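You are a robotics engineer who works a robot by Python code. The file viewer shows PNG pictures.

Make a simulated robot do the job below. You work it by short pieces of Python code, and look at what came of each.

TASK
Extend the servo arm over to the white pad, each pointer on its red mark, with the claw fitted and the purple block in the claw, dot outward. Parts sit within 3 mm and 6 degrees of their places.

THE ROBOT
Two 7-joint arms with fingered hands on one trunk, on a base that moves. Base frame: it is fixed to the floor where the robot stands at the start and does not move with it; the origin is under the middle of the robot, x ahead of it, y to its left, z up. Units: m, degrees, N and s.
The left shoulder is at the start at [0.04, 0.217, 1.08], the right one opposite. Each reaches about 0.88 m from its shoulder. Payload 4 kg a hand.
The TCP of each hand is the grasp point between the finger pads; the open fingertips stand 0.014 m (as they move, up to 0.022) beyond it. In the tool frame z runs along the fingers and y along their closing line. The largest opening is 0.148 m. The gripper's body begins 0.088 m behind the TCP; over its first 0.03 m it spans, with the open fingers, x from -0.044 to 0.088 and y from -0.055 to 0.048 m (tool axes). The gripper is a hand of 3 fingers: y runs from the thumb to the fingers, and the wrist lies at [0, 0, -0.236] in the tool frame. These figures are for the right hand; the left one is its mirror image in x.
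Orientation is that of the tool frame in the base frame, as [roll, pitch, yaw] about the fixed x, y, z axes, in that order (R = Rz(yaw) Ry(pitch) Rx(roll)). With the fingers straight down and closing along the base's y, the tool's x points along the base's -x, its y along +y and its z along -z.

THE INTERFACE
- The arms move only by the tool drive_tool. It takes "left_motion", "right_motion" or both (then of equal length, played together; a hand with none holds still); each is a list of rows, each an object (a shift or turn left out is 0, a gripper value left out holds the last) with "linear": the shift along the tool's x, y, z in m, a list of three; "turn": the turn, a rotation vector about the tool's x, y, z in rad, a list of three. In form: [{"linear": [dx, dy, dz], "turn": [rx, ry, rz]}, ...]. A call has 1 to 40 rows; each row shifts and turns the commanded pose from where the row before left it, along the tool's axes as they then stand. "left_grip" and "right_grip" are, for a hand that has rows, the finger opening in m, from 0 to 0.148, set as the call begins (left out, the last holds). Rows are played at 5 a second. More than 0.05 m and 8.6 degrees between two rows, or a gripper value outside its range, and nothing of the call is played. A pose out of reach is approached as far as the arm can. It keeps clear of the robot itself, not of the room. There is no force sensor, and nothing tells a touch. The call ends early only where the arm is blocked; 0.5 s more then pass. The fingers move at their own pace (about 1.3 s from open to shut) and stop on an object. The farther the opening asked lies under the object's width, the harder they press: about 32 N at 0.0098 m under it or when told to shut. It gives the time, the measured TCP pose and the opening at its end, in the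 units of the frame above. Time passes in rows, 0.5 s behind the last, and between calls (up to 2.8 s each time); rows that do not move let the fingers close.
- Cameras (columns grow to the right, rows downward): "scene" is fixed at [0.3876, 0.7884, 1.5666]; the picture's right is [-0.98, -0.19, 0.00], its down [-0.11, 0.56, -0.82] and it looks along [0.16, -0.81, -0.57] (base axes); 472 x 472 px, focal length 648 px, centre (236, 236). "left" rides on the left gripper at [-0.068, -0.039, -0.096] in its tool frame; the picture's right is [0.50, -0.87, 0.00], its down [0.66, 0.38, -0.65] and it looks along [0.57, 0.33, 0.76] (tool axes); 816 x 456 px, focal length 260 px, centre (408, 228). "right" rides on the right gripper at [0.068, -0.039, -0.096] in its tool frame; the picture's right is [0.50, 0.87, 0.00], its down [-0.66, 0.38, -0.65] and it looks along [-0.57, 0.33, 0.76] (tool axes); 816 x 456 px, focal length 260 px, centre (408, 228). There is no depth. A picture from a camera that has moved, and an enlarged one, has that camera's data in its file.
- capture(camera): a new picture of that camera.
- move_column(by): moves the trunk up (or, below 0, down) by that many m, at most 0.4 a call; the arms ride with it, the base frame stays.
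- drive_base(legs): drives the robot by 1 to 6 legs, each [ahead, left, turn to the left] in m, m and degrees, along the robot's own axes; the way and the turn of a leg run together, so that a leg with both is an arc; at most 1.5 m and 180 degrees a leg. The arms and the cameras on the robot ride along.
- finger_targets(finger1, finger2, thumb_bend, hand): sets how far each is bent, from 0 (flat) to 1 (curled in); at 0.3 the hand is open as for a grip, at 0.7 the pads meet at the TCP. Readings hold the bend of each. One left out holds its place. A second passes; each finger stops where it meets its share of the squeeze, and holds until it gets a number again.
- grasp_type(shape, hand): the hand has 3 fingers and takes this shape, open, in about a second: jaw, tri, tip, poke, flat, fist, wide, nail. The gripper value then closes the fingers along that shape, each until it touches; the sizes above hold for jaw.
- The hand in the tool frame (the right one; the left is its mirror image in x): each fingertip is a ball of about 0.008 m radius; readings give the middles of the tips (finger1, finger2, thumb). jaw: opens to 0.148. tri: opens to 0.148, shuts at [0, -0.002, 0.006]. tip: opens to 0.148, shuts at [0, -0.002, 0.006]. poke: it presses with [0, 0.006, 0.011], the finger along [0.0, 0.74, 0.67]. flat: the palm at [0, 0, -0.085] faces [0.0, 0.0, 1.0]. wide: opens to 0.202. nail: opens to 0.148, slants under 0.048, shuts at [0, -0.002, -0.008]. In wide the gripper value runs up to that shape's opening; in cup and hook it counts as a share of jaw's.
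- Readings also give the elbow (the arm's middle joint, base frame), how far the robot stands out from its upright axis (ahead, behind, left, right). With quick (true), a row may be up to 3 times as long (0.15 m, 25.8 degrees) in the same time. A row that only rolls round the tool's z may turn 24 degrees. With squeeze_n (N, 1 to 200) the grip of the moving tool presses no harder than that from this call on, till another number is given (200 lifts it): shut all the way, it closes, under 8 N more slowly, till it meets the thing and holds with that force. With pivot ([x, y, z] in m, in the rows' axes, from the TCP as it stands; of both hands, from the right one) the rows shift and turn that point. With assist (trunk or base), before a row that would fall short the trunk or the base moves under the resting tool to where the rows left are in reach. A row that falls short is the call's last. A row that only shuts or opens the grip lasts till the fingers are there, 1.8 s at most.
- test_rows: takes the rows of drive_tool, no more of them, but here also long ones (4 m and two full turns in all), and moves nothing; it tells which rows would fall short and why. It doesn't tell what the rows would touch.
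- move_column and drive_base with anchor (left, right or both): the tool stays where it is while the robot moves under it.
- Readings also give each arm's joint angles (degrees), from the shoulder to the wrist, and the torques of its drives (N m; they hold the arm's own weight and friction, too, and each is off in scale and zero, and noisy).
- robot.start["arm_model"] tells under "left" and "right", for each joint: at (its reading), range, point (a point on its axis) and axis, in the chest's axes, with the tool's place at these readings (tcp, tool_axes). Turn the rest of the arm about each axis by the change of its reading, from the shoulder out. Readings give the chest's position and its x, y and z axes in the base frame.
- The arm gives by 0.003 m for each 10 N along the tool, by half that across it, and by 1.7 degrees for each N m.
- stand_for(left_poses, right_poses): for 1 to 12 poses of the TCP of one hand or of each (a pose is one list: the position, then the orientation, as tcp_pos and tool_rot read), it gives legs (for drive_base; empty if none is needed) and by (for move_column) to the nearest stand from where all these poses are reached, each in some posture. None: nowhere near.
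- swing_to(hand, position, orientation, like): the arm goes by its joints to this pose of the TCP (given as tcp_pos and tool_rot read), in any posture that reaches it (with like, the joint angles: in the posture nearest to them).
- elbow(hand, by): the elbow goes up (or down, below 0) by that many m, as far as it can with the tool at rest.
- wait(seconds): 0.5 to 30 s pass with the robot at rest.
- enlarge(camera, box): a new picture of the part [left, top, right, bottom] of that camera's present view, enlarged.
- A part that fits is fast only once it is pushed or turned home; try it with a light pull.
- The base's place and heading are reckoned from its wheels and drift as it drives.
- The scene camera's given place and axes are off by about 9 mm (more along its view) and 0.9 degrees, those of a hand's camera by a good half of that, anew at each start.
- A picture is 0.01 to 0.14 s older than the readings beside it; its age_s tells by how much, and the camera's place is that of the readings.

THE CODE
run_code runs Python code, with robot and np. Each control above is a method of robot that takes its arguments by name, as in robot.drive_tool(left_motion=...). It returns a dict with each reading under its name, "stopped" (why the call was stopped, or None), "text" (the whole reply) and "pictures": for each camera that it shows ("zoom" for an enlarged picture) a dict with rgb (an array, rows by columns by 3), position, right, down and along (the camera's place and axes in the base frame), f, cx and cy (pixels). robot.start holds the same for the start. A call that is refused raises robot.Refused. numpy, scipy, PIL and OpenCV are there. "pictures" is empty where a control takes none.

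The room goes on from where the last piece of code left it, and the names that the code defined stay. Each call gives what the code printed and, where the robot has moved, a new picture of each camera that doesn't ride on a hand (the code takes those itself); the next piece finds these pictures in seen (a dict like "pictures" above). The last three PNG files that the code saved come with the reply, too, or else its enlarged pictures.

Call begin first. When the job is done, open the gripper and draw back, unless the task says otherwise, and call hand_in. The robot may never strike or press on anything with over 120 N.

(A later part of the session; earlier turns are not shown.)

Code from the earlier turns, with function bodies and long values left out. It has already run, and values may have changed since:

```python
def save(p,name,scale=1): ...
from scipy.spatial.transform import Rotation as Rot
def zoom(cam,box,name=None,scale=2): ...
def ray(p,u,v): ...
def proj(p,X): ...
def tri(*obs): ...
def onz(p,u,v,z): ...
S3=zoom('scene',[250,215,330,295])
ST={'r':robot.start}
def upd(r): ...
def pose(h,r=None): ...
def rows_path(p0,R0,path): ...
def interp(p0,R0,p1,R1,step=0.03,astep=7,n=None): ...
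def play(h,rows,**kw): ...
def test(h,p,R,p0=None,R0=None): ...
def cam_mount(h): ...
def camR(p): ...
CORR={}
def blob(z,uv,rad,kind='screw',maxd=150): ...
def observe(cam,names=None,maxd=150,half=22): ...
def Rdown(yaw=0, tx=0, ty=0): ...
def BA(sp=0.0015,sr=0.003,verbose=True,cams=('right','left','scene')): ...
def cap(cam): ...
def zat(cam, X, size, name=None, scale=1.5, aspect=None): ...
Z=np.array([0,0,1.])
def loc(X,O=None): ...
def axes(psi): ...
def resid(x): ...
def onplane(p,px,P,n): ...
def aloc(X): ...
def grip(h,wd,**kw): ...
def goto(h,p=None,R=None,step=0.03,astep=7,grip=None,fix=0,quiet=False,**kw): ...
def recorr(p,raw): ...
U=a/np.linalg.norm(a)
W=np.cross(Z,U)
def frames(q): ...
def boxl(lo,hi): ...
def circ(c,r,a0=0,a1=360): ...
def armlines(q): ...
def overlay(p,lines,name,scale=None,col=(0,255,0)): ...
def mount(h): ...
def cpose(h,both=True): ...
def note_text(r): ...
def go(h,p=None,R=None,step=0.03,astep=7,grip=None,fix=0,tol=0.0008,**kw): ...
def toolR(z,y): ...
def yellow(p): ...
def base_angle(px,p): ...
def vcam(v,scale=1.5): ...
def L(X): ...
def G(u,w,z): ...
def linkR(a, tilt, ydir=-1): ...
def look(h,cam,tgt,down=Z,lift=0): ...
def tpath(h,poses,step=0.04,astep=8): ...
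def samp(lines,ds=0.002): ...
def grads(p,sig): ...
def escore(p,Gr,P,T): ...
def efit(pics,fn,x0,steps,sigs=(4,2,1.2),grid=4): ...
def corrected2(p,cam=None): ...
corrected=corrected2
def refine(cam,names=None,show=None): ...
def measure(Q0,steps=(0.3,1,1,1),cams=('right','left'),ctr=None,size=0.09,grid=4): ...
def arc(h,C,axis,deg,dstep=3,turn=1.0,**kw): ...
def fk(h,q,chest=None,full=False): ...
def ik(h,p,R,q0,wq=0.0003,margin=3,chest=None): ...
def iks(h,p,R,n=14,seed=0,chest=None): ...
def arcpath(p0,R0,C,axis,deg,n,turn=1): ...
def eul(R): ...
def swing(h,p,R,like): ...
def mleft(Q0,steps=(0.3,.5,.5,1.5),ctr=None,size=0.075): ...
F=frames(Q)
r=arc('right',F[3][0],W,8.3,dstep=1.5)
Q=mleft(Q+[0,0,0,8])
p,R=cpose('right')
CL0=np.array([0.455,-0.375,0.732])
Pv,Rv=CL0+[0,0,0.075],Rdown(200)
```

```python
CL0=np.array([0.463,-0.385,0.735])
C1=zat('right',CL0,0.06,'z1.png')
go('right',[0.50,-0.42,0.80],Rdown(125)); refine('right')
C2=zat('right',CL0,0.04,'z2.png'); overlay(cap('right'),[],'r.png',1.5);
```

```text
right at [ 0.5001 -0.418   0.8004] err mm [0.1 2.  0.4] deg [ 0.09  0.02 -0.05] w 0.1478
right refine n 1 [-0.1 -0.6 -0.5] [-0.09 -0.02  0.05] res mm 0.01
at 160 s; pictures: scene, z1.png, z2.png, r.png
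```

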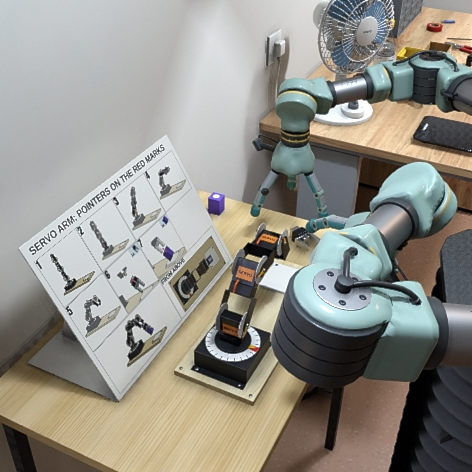

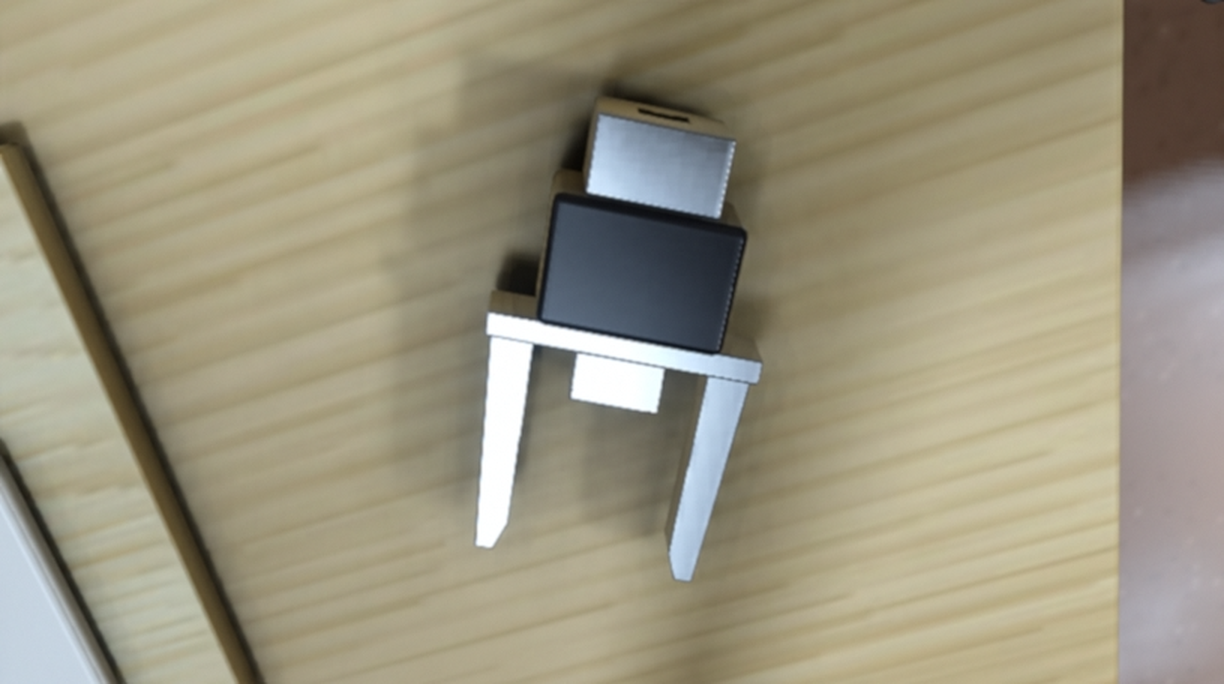

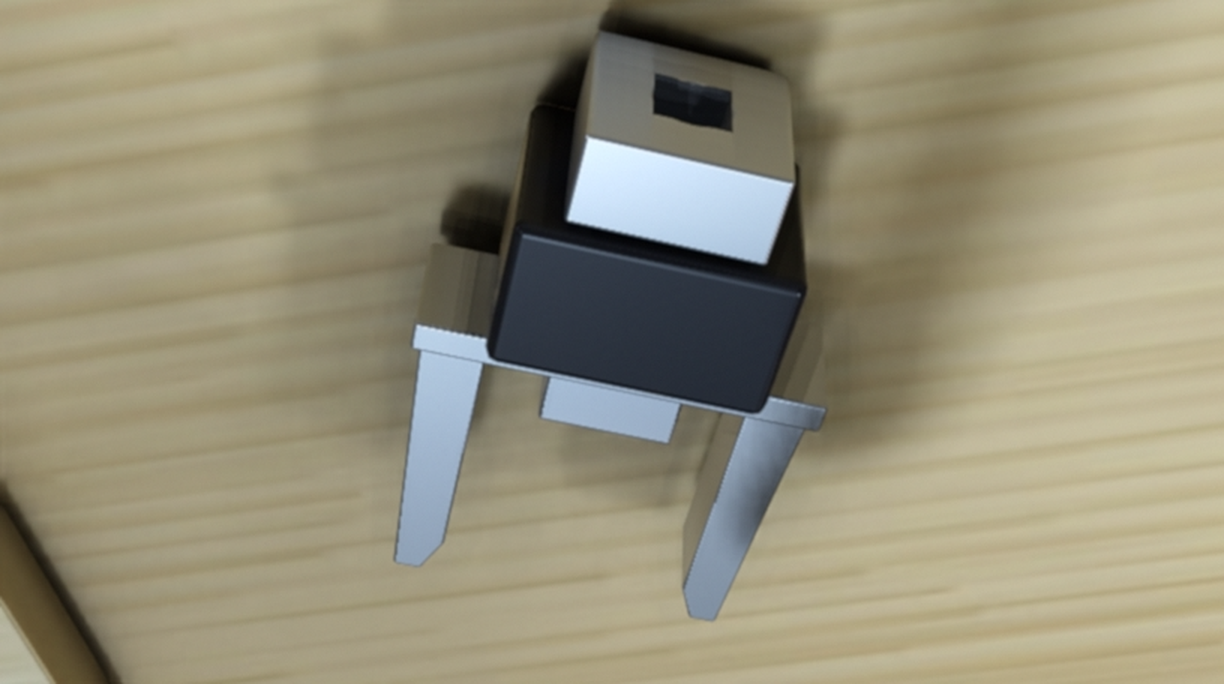

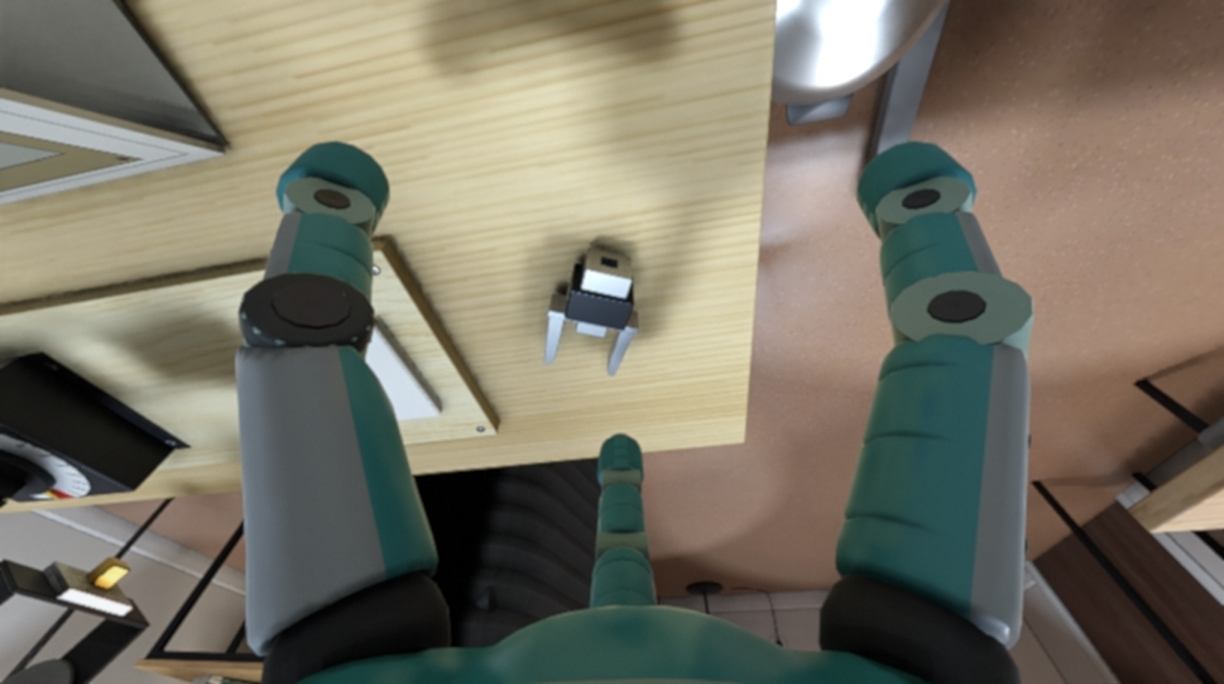

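```python
S3c=corrected(S3)
cp={'sockL':[(598,113),(586,137),(473,165)],'sockR':[(735,140),(794,182),(557,127)],'plLb':[(488,312),(415,324),(527,277)],'plRb':[(761,362),(826,408),(719,187)],'plLf':[(486,333),(413,347),(539,285)],'plRf':[(759,383),(820,431),(731,194)],
'jLo':[(476,545),(394,561),(691,379)],'jLi':[(492,548),(417,567)],'jLc':[(508,523),(441,544)],'jRo':[(690,581),(714,621),(852,298)],'jRi':[(674,579),(691,617)],'jRc':[(669,552),(683,592)],'bossL':[(571,398),(540,417),(636,284)],'bossR':[(657,413),(670,443),(696,253)],
'bodyL':[(557,194),(521,228),(496,197)],'bodyR':[(747,231),(805,290),(618,137)],'bodyLf':[(538,319),(489,356)],'bodyRf':[(720,352),(762,413)],'sockLb':[(599,96),(600,32)],'sockRb':[(724,121),(789,76)]}
CP={}
for k,v in cp.items(): CP[k],e=tri(*[(p,)+px for p,px in zip((C1,C2,S3c),v)]); print(k,CP[k],e.max().round(4))
co=(CP['sockL']+CP['sockR'])/2; cx=(CP['plRf']-CP['plLf']); cx[2]=0; cx/=np.linalg.norm(cx); ca=(CP['jLo']+CP['jRo'])/2-co; ca[2]=0; ca/=np.linalg.norm(ca); print(ca,cx,ca@cx)
for k in CP: X=CP[k]-co; print(k,np.array([X@cx,X@ca,CP[k][2]]))
for px in [(655,73),(732,92),(733,131),(653,112)]: X=onplane(C2,px,co,ca); print('hole',(X-co)@cx,X[2])
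for px in [(483,363),(421,351),(742,417),(803,429)]: X=onz(C2,*px,CP['jLo'][2])-co; print('root',X@cx,X@ca)
```

```text
sockL [ 0.4946 -0.3986  0.745 ] 0.0001
sockR [ 0.4808 -0.4153  0.7445] 0.0001
plLb [ 0.48   -0.3694  0.742 ] 0.0003
plRb [ 0.4493 -0.4061  0.7416] 0.0005
plLf [ 0.4775 -0.3675  0.742 ] 0.0004
plRf [ 0.4466 -0.4043  0.7418] 0.0002
jLo [ 0.4475 -0.3467  0.74  ] 0.0003
jLi [ 0.4457 -0.349   0.7402] 0.0002
jLc [ 0.4482 -0.354   0.7406] 0.0002
jRo [ 0.4211 -0.3787  0.7399] 0.0
jRi [ 0.4229 -0.3762  0.7398] 0.0
jRc [ 0.4283 -0.3777  0.7408] 0.0
bossL [ 0.4607 -0.3746  0.7397] 0.0002
bossR [ 0.4509 -0.3867  0.7399] 0.0001
bodyL [ 0.4888 -0.3879  0.7461] 0.0004
bodyR [ 0.4691 -0.4117  0.7464] 0.0003
bodyLf [ 0.4755 -0.3768  0.7466] 0.0
bodyRf [ 0.4559 -0.4007  0.7469] 0.0
sockLb [ 0.4947 -0.3992  0.7238] 0.0002
sockRb [ 0.4811 -0.4156  0.7235] 0.0001
[-0.7704  0.6376  0.    ] [-0.6425 -0.7663  0.    ] 0.0064156238316575185
sockL [-0.0108  0.      0.745 ]
sockR [ 0.0108 -0.      0.7445]
plLb [-0.0238  0.0299  0.742 ]
plRb [0.0241 0.0302 0.7416]
plLf [-0.0237  0.0331  0.742 ]
plRf [0.0244 0.0334 0.7418]
jLo [-0.0203  0.0694  0.74  ]
jLi [-0.0174  0.0694  0.7402]
jLc [-0.0151  0.0642  0.7406]
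jRo [0.0212 0.0694 0.7399]
jRi [0.0181 0.0696 0.7398]
jRc [0.0158 0.0644 0.7408]
bossL [-0.0074  0.0415  0.7397]
bossR [0.0082 0.0413 0.7399]
bodyL [-0.0152  0.0113  0.7461]
bodyR [0.0156 0.0113 0.7464]
bodyLf [-0.0152  0.0287  0.7466]
bodyRf [0.0157 0.0285 0.7469]
sockLb [-0.0105 -0.0004  0.7238]
sockRb [ 0.0109 -0.0004  0.7235]
hole -0.004216895344544775 0.72913935320605
hole 0.004342505683760401 0.7293065553379564
hole 0.00441128934955216 0.7373934046571429
hole -0.0041964428993575414 0.7373204003398967
root -0.01542299128632102 0.035038766739066286
root -0.022536288036189785 0.03515047159030221
root 0.01529356893680301 0.03512592707794853
root 0.022717914824391772 0.0350411100588515
at 160 s; pictures: none, as the robot has not moved
```

```python
def clawlines_local():
    # x across the jaws, y thickness, z along (0 at the socket face)
    L_=boxl([-.0108,-.0108,0],[.0108,.0108,.0115])+boxl([-.016,-.013,.0115],[.016,.013,.030])+boxl([-.024,-.008,.030],[.024,.008,.0333])+boxl([-.0078,-.006,.0333],[.0078,.006,.0414])
    L_.append(np.array([[-1,-1,0],[1,-1,0],[1,1,0],[-1,1,0],[-1,-1,0]])*0.0043)
    for s in(-1,1):
        pr=[(.0226,.0333),(.0208,.0694),(.0178,.0694),(.0154,.0643),(.0154,.0333)]
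        for t in(-.006,.006): L_.append(np.array([[s*x,t,z] for x,z in pr]))
        for x,z in pr[1:3]: L_.append(np.array([[s*x,-.006,z],[s*x,.006,z]]))
    return L_
CLL=clawlines_local()
def placed(LL_,T,x=np.zeros(6),c=np.array([0,0,0.03])):
    P,R=T; R2=R@Rot.from_rotvec(np.radians(x[3:])).as_matrix(); P2=P+R@c+R@(np.array(x[:3])/1000)-R2@c
    return [P2+l@R2.T for l in LL_] if LL_ is not None else (P2,R2)
Tc=(np.array([co[0],co[1],0.7338]),np.stack([np.cross(Z,ca),Z,ca],1))
x=efit([C1,C2,S3c],lambda x:placed(CLL,Tc,x),np.zeros(6),[.3,.3,.3,.5,.5,.5],sigs=(2,1.2),grid=0); print(x); Tc=placed(None,Tc,x); print(Tc)
overlay(C2,placed(CLL,Tc),'z1.png'); overlay(S3c,placed(CLL,Tc),'z2.png')
def graspR(tdir,sdir):
    # tool z = tdir; the tool's -30 deg azimuth (camera side) points along sdir
    return toolR(tdir,sdir)@Rot.from_euler('z',120,degrees=True).as_matrix()
Rg=graspR(-Z,-ca); print(Rg@[0.866,-0.5,0],-ca,eul(Rg))
F=frames([0,38.8,50,62]); d3=F[3][1][:,2]; FL=F[3][0]+d3*0.0495
for g in(0,10):
    print('tilt',g); Ri=graspR(W*np.cos(np.radians(g))+d3*np.sin(np.radians(g)),-d3); iks('right',FL+d3*0.045-W*0.006,Ri,n=16)
print('pick',ik('right',Tc[0]+ca*0.0347+Z*0.006,Rg,np.array(ST['r']['right_joint angles'])))
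```

```text
[ 0.0453  0.2906 -0.0135 -0.1936 -0.0284 -0.0541]
(array([ 0.4877, -0.407 ,  0.734 ]), array([[-0.638 ,  0.002 , -0.77  ],
       [-0.77  , -0.0029,  0.638 ],
       [-0.0009,  1.    ,  0.0034]]))
[ 0.7704 -0.6376  0.    ] [ 0.7704 -0.6376 -0.    ] [180.0, 0.0, -69.61311943490689]
tilt 0
   margin 19 [ 24.  35. -71. 125.  87. 112. -43.] elbow [ 0.18 -0.4   0.8 ]
   margin 19 [ 20.  34. -66. 125.  89. 106. -43.] elbow [ 0.16 -0.4   0.79]
   margin 19 [ -7.   9. -26. 125. 104.  57. -49.] elbow [ 0.03 -0.26  0.72]
   margin 19 [  26.   35.  -74.  125.  -18. -114. -148.] elbow [ 0.19 -0.41  0.81]
   margin 12 [  53.   35. -108.  125.   20. -152. -104.] elbow [ 0.28 -0.4   0.89]
   margin 6 [  12.   29.  -55.  125.  -31.  -94. -166.] elbow [ 0.12 -0.38  0.77]
   margin 3 [  10.   28.  -52.  125.  -33.  -91. -169.] elbow [ 0.11 -0.37  0.76]
tilt 10
   margin 16 [ 24.  30. -66. 128.  91. 122. -58.] elbow [ 0.19 -0.38  0.79]
   margin 16 [ 18.  28. -58. 128.  93. 114. -58.] elbow [ 0.16 -0.36  0.77]
   margin 16 [ -5.   0. -22. 128. 109.  68. -68.] elbow [ 0.04 -0.21  0.72]
   margin 15 [  22.   29.  -63.  128.   -8. -119. -157.] elbow [ 0.18 -0.37  0.78]
   margin 14 [  45.   34.  -91.  128.   25. -150. -116.] elbow [ 0.26 -0.4   0.86]
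   margin 7 [  17.   27.  -56.  128.  -13. -112. -165.] elbow [ 0.15 -0.36  0.77]
   margin 3 [  15.   25.  -53.  128.  -16. -108. -169.] elbow [ 0.14 -0.35  0.76]
pick (array([  75.4496,   62.5532,  -89.9829,   99.4037, -126.9353,   93.7113,  -10.7096]), np.float64(1.6380109428749182e-06))
at 160 s; pictures: z1.png, z2.png
```

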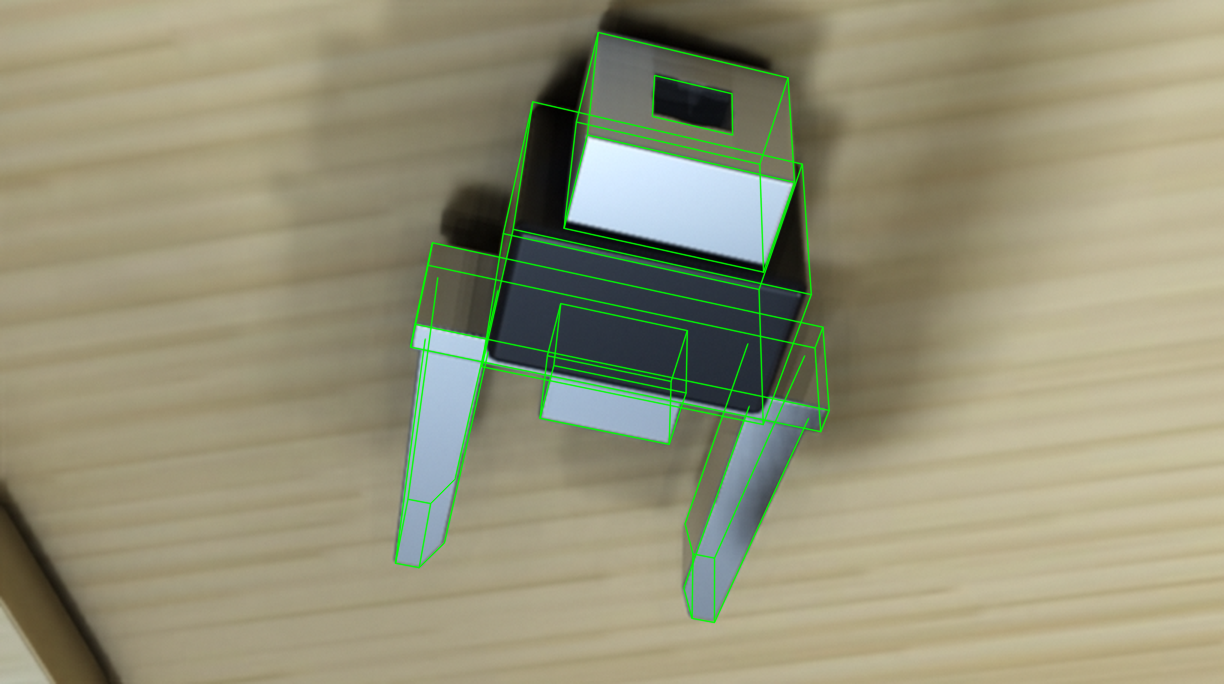

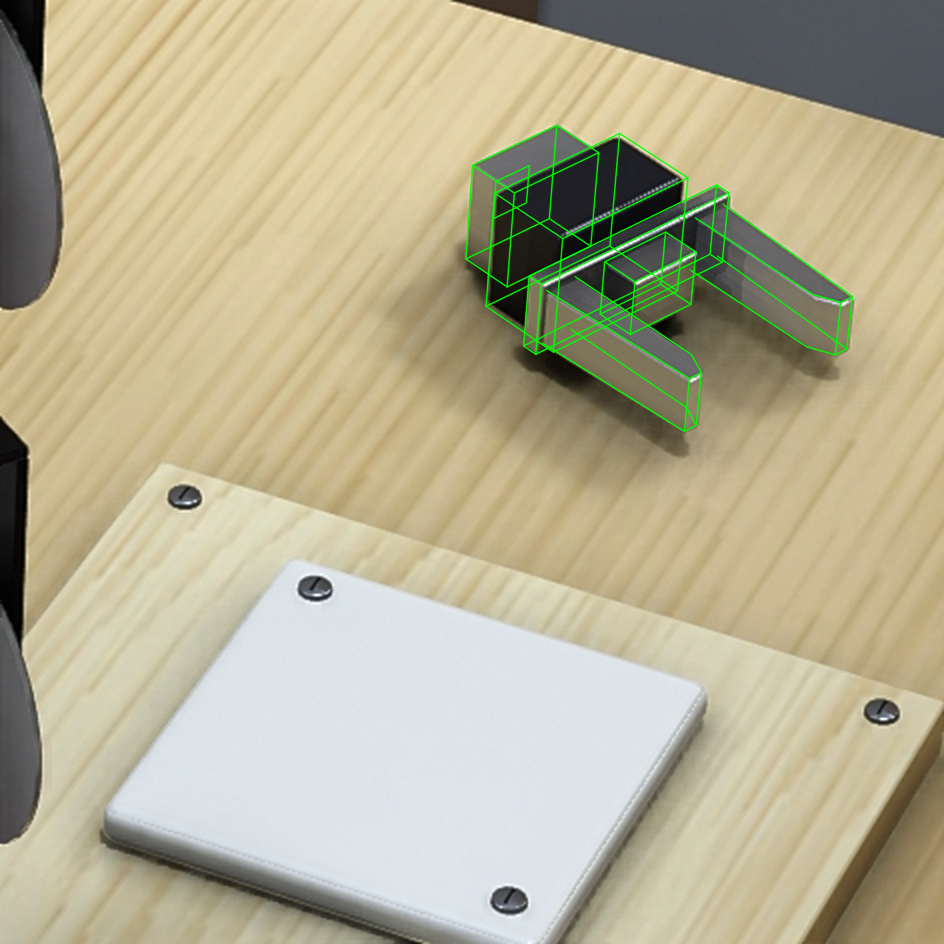

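```python
ca=Tc[1][:,2].copy(); ca[2]=0; ca/=np.linalg.norm(ca); Rg=graspR(-Z,-ca)
Pg=Tc[0]+ca*0.033+Z*0.0062
go('right',Pg+Z*0.05,Rg,grip=0.06); go('right',Pg+Z*0.015,Rg,step=0.015,fix=1); go('right',Pg,Rg,step=0.008,fix=1)
print(ST['r']['right_fingertips'])
refine('right'); overlay(zat('right',Tc[0]+ca*0.03,0.05),placed(CLL,Tc),'z1.png'); overlay(zat('scene',Tc[0]+ca*0.03,0.05,scale=2),placed(CLL,Tc),'z2.png');
```

```text
right at [ 0.4611 -0.3848  0.7917] err mm [-1.2  1.1  1.5] deg [-0.16  0.33  0.32] w 0.096
right at [ 0.4614 -0.3873  0.7567] err mm [-0.9 -1.4  1.5] deg [ 0.05  0.02 -0.26] w 0.059
right at [ 0.461  -0.388   0.7402] err mm [-1.3 -2.   0. ] deg [ 0.03  0.06 -0.2 ] w 0.059
[[0.0333, 0.0188, 0.0057], [-0.0321, 0.0193, 0.0061], [0.0004, -0.0377, 0.0066]]
right refine n 1 [ 1.2  0.4 -0.1] [ 0.01 -0.04 -0.08] res mm 0.01
at 165 s; pictures: scene, z1.png, z2.png
```

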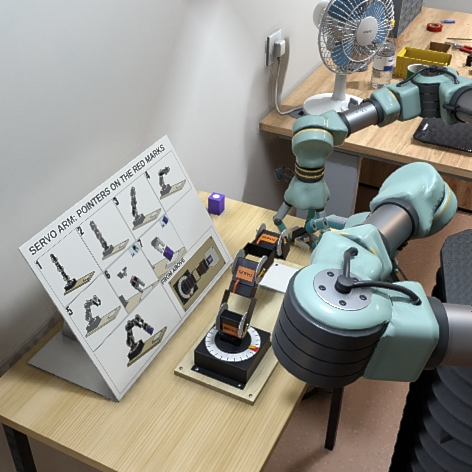

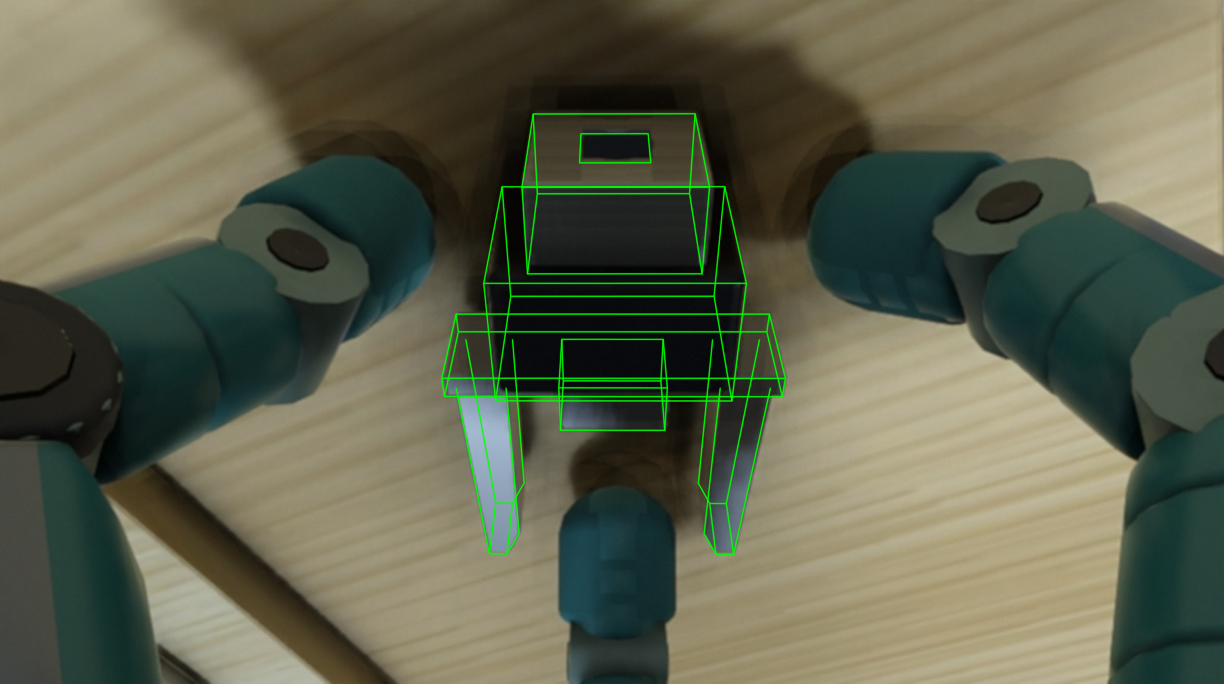

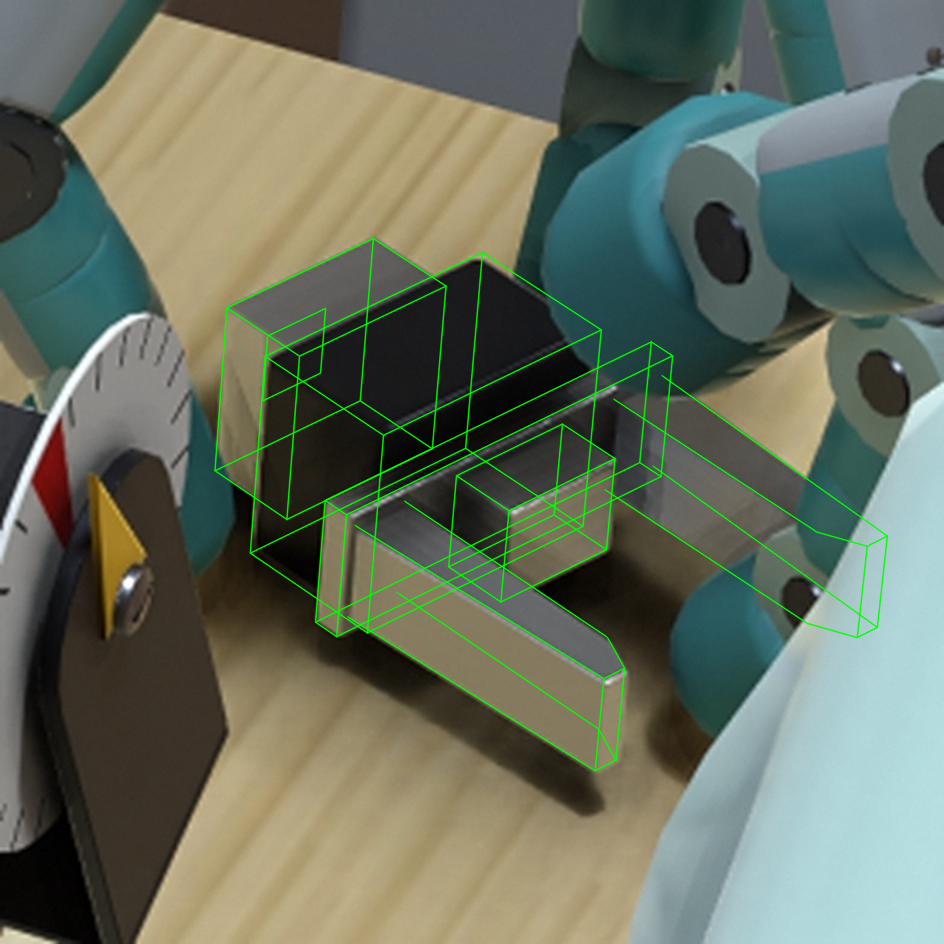

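```python
r=grip('right',0.0,squeeze_n=22); r=upd(robot.wait(seconds=0.5)); print(r['right_fingertips'],r['right_width'],r['right_bend'])
refine('right'); pr=zat('right',Tc[0]+ca*0.03,0.05); ps=zat('scene',Tc[0]+ca*0.03,0.05,scale=2)
x=efit([pr,ps],lambda x:placed(CLL,Tc,x),np.zeros(6),[.7,.5,.7,1,1.5,1]); print(x); Tc2=placed(None,Tc,x)
overlay(pr,placed(CLL,Tc2),'z1.png'); overlay(ps,placed(CLL,Tc2),'z2.png');
```

```text
[[0.0238, 0.0133, 0.0051], [-0.0123, 0.007, 0.0037], [-0.0006, -0.0225, 0.0057]] 0.0309 [0.6, 0.68, 0.61]
right refine n 2 [ 0.5  0.3 -0.8] [-0.02 -0.02 -0.1 ] res mm 0.02
[ 3.4368  0.1923 -0.93   -0.6521  0.3923 -1.6619]
at 167 s; pictures: scene, z1.png, z2.png
```

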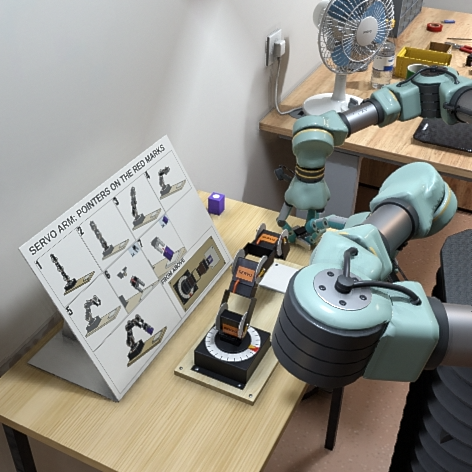

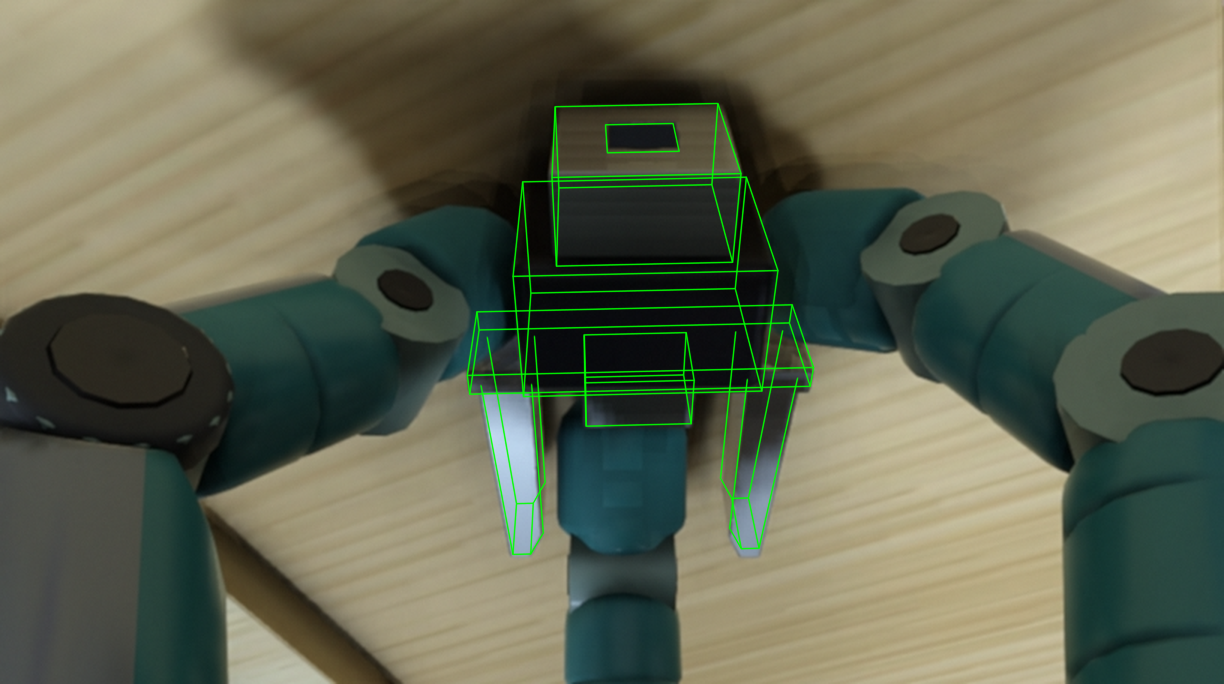

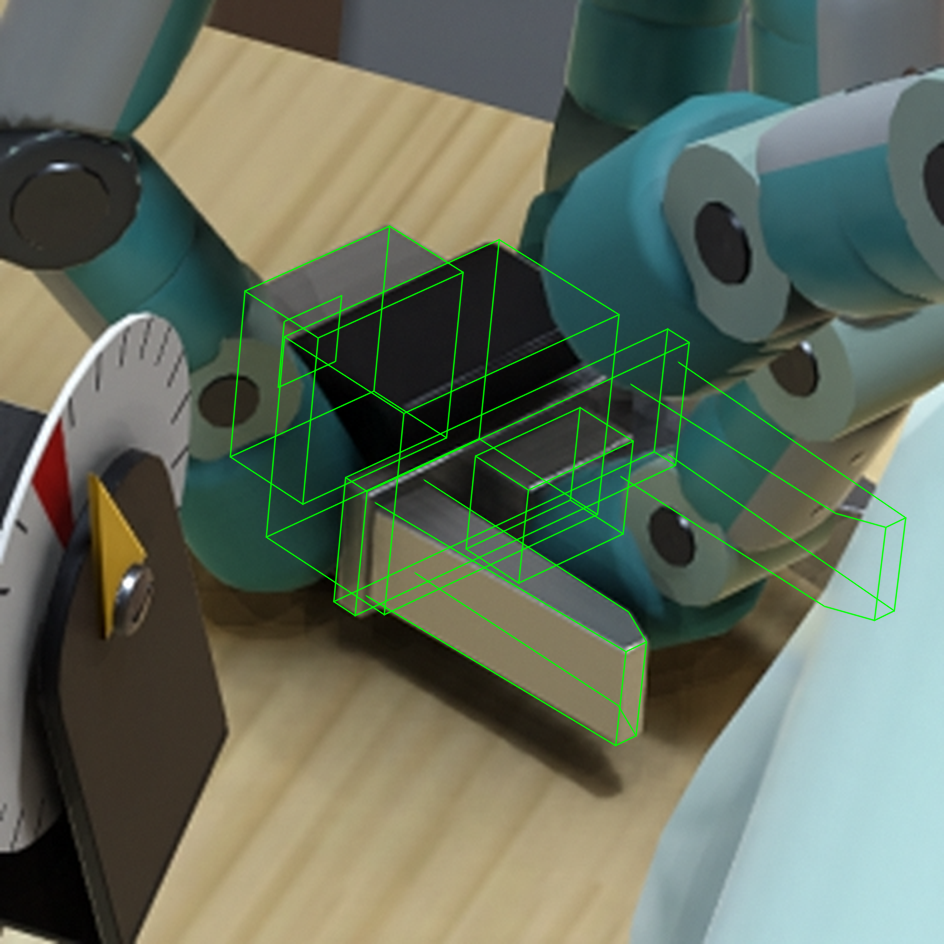

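```python
def tool_from_cam(h,pic):
    # tool pose consistent with the corrected camera of this picture
    t,M=mount(h); x=CORR[h]; Rn=camR(pic)@Rot.from_rotvec(x[3:]).as_matrix().T; R=Rn@M.T; return np.array(pic['position'])-Rn@x[:3]-R@t,R
def rel(A,B): return A[1].T@(B[0]-A[0]),A[1].T@B[1]
def mul(A,B): return A[0]+A[1]@B[0],A[1]@B[1]
def inv(A): return -A[1].T@A[0],A[1].T
Th=rel(tool_from_cam('right',pr),Tc2); print(Th)
p,R=cpose('right'); go('right',p+Z*0.03,step=0.006); go('right',p+Z*0.12,step=0.02)
def inhand(LL_,Th,steps=(.4,.4,.4,1,1,1),name='z1.png',c=0.03,size=0.04):
    c0=cap('right'); Tt=tool_from_cam('right',c0); T=mul(Tt,Th); pr=zat('right',T[0]+T[1][:,2]*c,size)
    x=efit([pr],lambda x:placed(LL_,T,x),np.zeros(6),steps,sigs=(3,1.5,1.0),grid=2); T=placed(None,T,x); print('in-hand change',x); overlay(pr,placed(LL_,T),name); return rel(Tt,T)
Th=inhand(CLL,Th); print(Th,ST['r']['right_fingertips'])
```

```text
(array([ 0.0292, -0.0161,  0.0057]), array([[ 0.5091,  0.0284, -0.8602],
       [ 0.8602,  0.0178,  0.5097],
       [ 0.0298, -0.9995, -0.0154]]))
right at [ 0.4622 -0.3876  0.7698] err mm [ 1.3  0.4 -0.4] deg [ 0.04 -0.07  0.01] w 0.0307
right at [ 0.4607 -0.3876  0.861 ] err mm [-0.2  0.4  0.8] deg [ 0.01  0.07 -0.06] w 0.0308
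in-hand change [ 0.3638  1.6005 -0.4193 -3.0585 -0.2561  1.6603]
(array([ 0.0298, -0.0158,  0.0057]), array([[ 0.5065,  0.0596, -0.8601],
       [ 0.8622, -0.0342,  0.5054],
       [ 0.0007, -0.9978, -0.0688]])) [[0.0223, 0.0142, 0.0046], [-0.0108, 0.0072, 0.0041], [-0.0006, -0.0218, 0.0051]]
at 170 s; pictures: scene, z1.png
```

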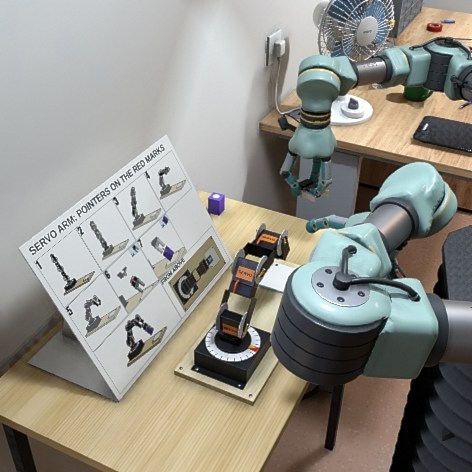

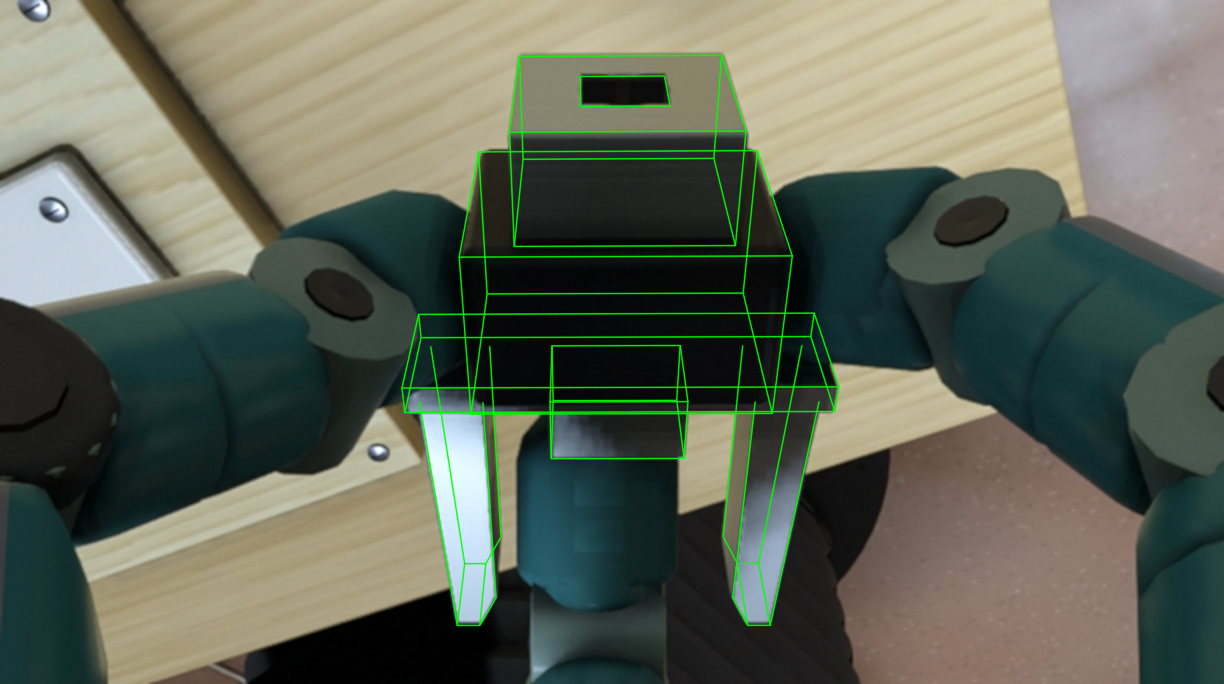

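```python
Q=mleft(Q)
F=frames(Q); Rb=toolR(-Z,-U); Pb=F[3][0]+U*0.0135+Z*0.006
p,R=cpose('left')
way=[(p+Z*0.12,R),(G(0.02,-0.08,1.07),Rdown(90)),(G(0.08,-0.03,1.05),Rdown(10)),(Pb+Z*0.07,Rb),(Pb,Rb)]
t=tpath('left',way)
if 'every row' in t:
    for P,R in way[:-1]: go('left',P,R,grip=0.085)
    print(ST['r']['left_joint angles'],ST['r']['left_elbow'])
    refine('left'); overlay(cap('left'),armlines(Q),'l.png',1.5)
```

```text
left refine n 5 [ 1.4 -0.1 -0.9] [ 0.03 -0.1   0.06] res mm 0.06
Q [ 0.0311 38.748  53.336  61.6134]
29 every row is in reach
left fingertips at the last pose, as now bent (base frame): [[0.581, -0.143, 0.888], [0.444, -0.107, 0.888], [0.481, -0.244, 0.888]]
left at [ 0.3797 -0.029   1.0512] err mm [ 0.3  0.3 -0.8] deg [0.03 0.02 0.06] w 0.0921
left at [ 0.4577 -0.0054  1.0701] err mm [-1.5  0.2  0.1] deg [-0.03 -0.03 -0.16] w 0.085
left at [ 0.492  -0.0773  1.0497] err mm [-0.2 -0.9 -0.3] deg [-0.17 -0.17  0.08] w 0.085
left at [ 0.503  -0.1661  0.9622] err mm [ 3.  -0.9 -3.3] deg [-0.1   0.03 -0.12] w 0.085
[111.4, -17.2, -104.1, 51.4, -94.9, 105.9, -73.0] [0.3596, 0.0794, 1.1996]
left refine n 4 [ 0.4  0.4 -0. ] [ 0.13 -0.08  0.05] res mm 0.02
at 179 s; pictures: scene, z1.png, l.png
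```

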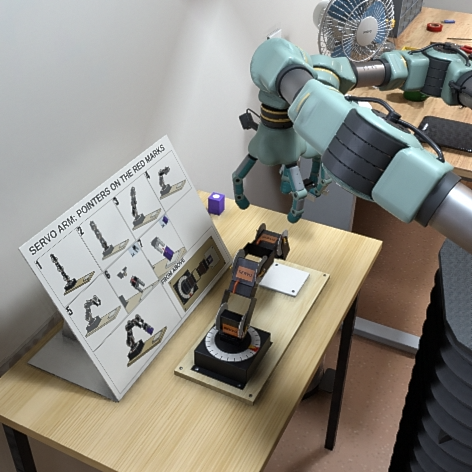

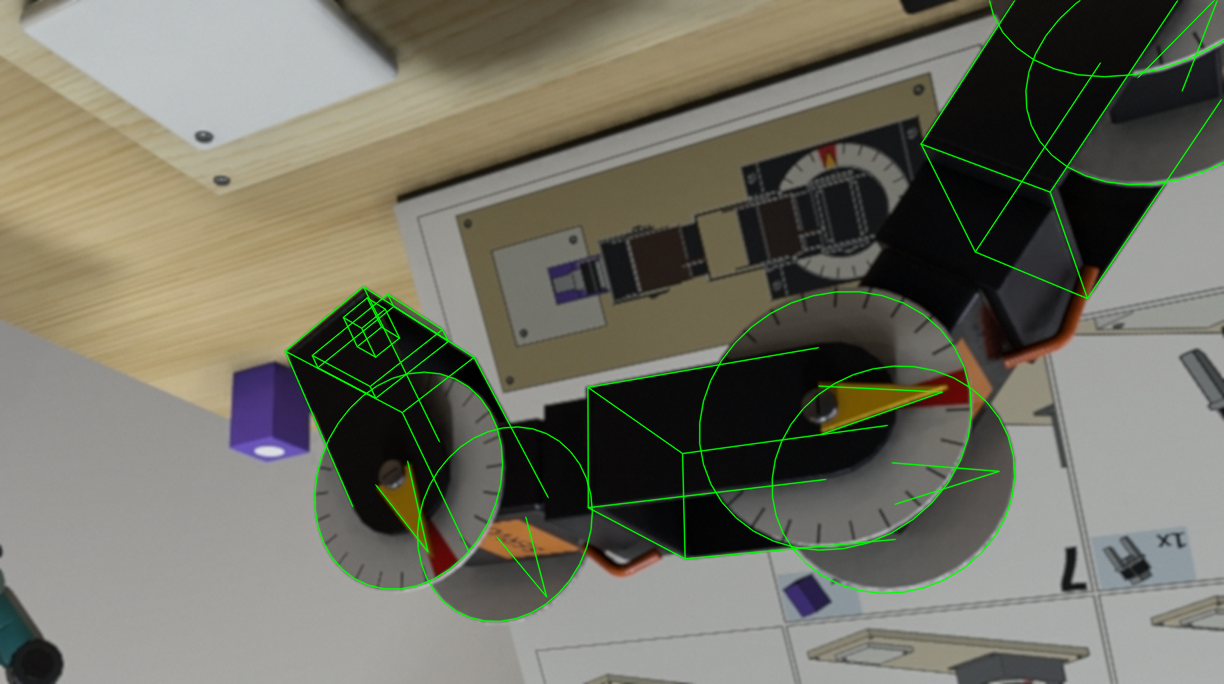

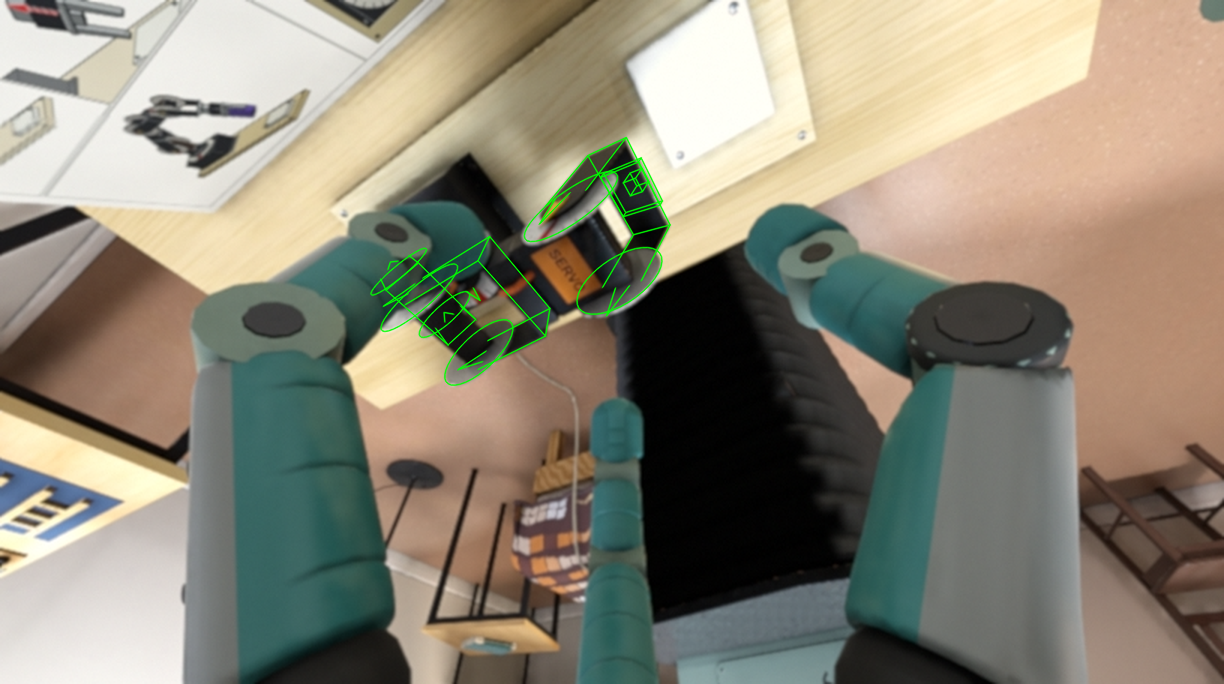

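```python
def claw_target(q,gap,dn=0,dw=0):
    # claw frame whose socket face is 'gap' from the flange
    P,R=frames(q)[3]; n,w,d=R.T
    return P+d*(0.0495+gap)+n*dn+w*dw,np.stack([-n,-w,d],1)
QN=np.array([0,38.7,50,61.6])
Tt=mul(claw_target(QN,0.016),inv(Th)); print(L(Tt[0]),eul(Tt[1]),np.linalg.det(Tt[1]),Tt[1][:,2]@W)
Pst=Tt[0]+U*0.11+Z*0.06
t=tpath('right',[(Pst+Z*0.02,Tt[1]),(Tt[0]+U*0.04,Tt[1]),Tt],step=0.03,astep=7)
print(ST['r']['right_joint angles'])
```

```text
[ 0.1985 -0.0034  0.8078] [-11.137997137702458, -86.48792095026907, 178.32304736165318] 1.000174641779597 0.9978466088745144
22 right hand would fall short: row 8, 9, 10, 11, 12, 13, 14, 15, 16 (row 8: joint 3, 5 at its end (1 is at the shoulder); short by 0.004 m and 6.0 degrees; another posture of the arm reaches the last pose; with assist the robot looks for a place from which the rows are in reach)
right fingertips at the last pose, as now bent (base frame): [[0.487, -0.212, 0.828], [0.49, -0.206, 0.795], [0.496, -0.179, 0.806]]
[89.2, 64.8, -85.3, 103.8, -127.7, 115.1, -19.4]
at 179 s; pictures: scene
```

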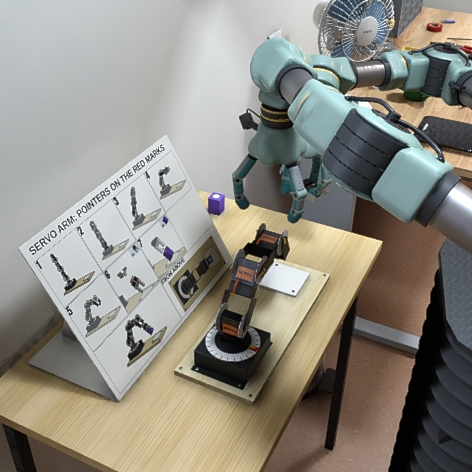

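```python
qB,e=ik('right',Tt[0],Tt[1],np.array([24,35,-71,125,87,112,-43.])); print(qB,e)
Psw=np.array([0.47,-0.46,0.93]); qS,e=ik('right',Psw,Tt[1],qB); print(qS,e,fk('right',qS,full=True)[2][3])
go('right',[0.44,-0.47,0.94])
q0=np.array(ST['r']['right_joint angles'])
for s in np.linspace(0,1,6): p,R,pts=fk('right',q0+(qS-q0)*s,full=True); print(p,R[:,2],pts[3])
```

```text
[ 24.5614  36.8403 -73.751  123.1696  85.3039 108.4326 -37.3557] 4.6474922285595126e-07
[ 29.667   88.423  -68.8302 133.084  111.2325  81.6678   7.3423] 4.8713256428433915e-06 [ 0.07   -0.5814  1.053 ]
right at [ 0.4392 -0.4726  0.9384] err mm [-0.8 -2.6 -1.6] deg [-0.29 -0.19  0.47] w 0.0021
[ 0.436  -0.4715  0.9424] [ 0.0063 -0.0053 -1.    ] [ 0.177  -0.5572  1.1138]
[ 0.3219 -0.3157  0.938 ] [-0.4152  0.6086 -0.6762] [ 0.1616 -0.5645  1.0808]
[ 0.2639 -0.2494  1.0571] [-0.527   0.8413  0.12  ] [ 0.139  -0.5708  1.0577]
[ 0.3256 -0.2926  1.1616] [-0.0802  0.6068  0.7908] [ 0.1134 -0.5759  1.0458]
[ 0.4406 -0.3918  1.1194] [0.6234 0.1311 0.7709] [ 0.089  -0.5799  1.0449]
[ 0.4697 -0.4613  0.9306] [ 0.9732 -0.2217  0.0605] [ 0.0696 -0.5827  1.0533]
at 180 s; pictures: scene
```

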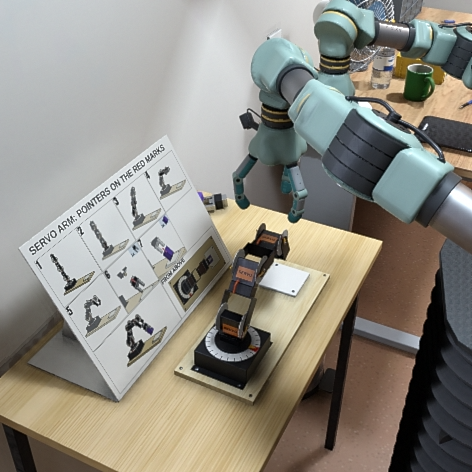

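```python
print(ST['r']['text'])
zoom('scene',[180,160,260,240],'z1.png'); save(cap('right'),'r.png',1.5); save(cap('left'),'l.png',1.5)
```

```text
time_s: 180.2
left_tcp_pos: [0.5048, -0.1663, 0.9623]
left_tool_rot: [-179.8, 0.1, 165.2]
left_width: 0.085
left_shape: jaw
left_bend: [0.47, 0.47, 0.47]
left_fingertips: [[-0.044, 0.0248, 0.0057], [0.0443, 0.0248, 0.0056], [-0.0002, -0.0504, 0.0061]]
left_joint angles: [111.4, -17.1, -104.1, 51.4, -94.9, 105.8, -72.9]
left_joint torques: [15.44, 4.33, 6.5, -2.0, 0.06, -0.3, -0.24]
left_elbow: [0.3596, 0.0794, 1.1996]
right_tcp_pos: [0.4388, -0.4726, 0.9363]
right_tool_rot: [180.0, -0.2, -69.4]
right_width: 0.0021
right_shape: jaw
right_bend: [0.67, 0.71, 0.7]
right_fingertips: [[0.0116, 0.0061, 0.0062], [-0.005, 0.0027, 0.0061], [0.0003, -0.0099, 0.006]]
right_joint angles: [103.5, 72.3, -89.5, 96.6, -130.9, 128.6, -42.0]
right_joint torques: [12.26, -3.0, 5.65, -1.4, -0.17, 0.05, 0.0]
right_elbow: [0.1743, -0.5551, 1.112]
right joints allow a turn about the tool's z of: [230.0, -130.0]
trunk travel left (down, up): [-0.25, 0.256]
robot x, y, heading: [-0.0012, 0.004, 0.1]
stands out: [0.586, 0.276, 0.282, 0.623]
chest position: [0.0051, -0.0039, 1.0808]
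chest axes: [[1.0, 0.0001, -0.0041], [0.0, 1.0, 0.003], [0.0041, -0.003, 1.0]]
at 180 s; pictures: z1.png, r.png, l.png
```

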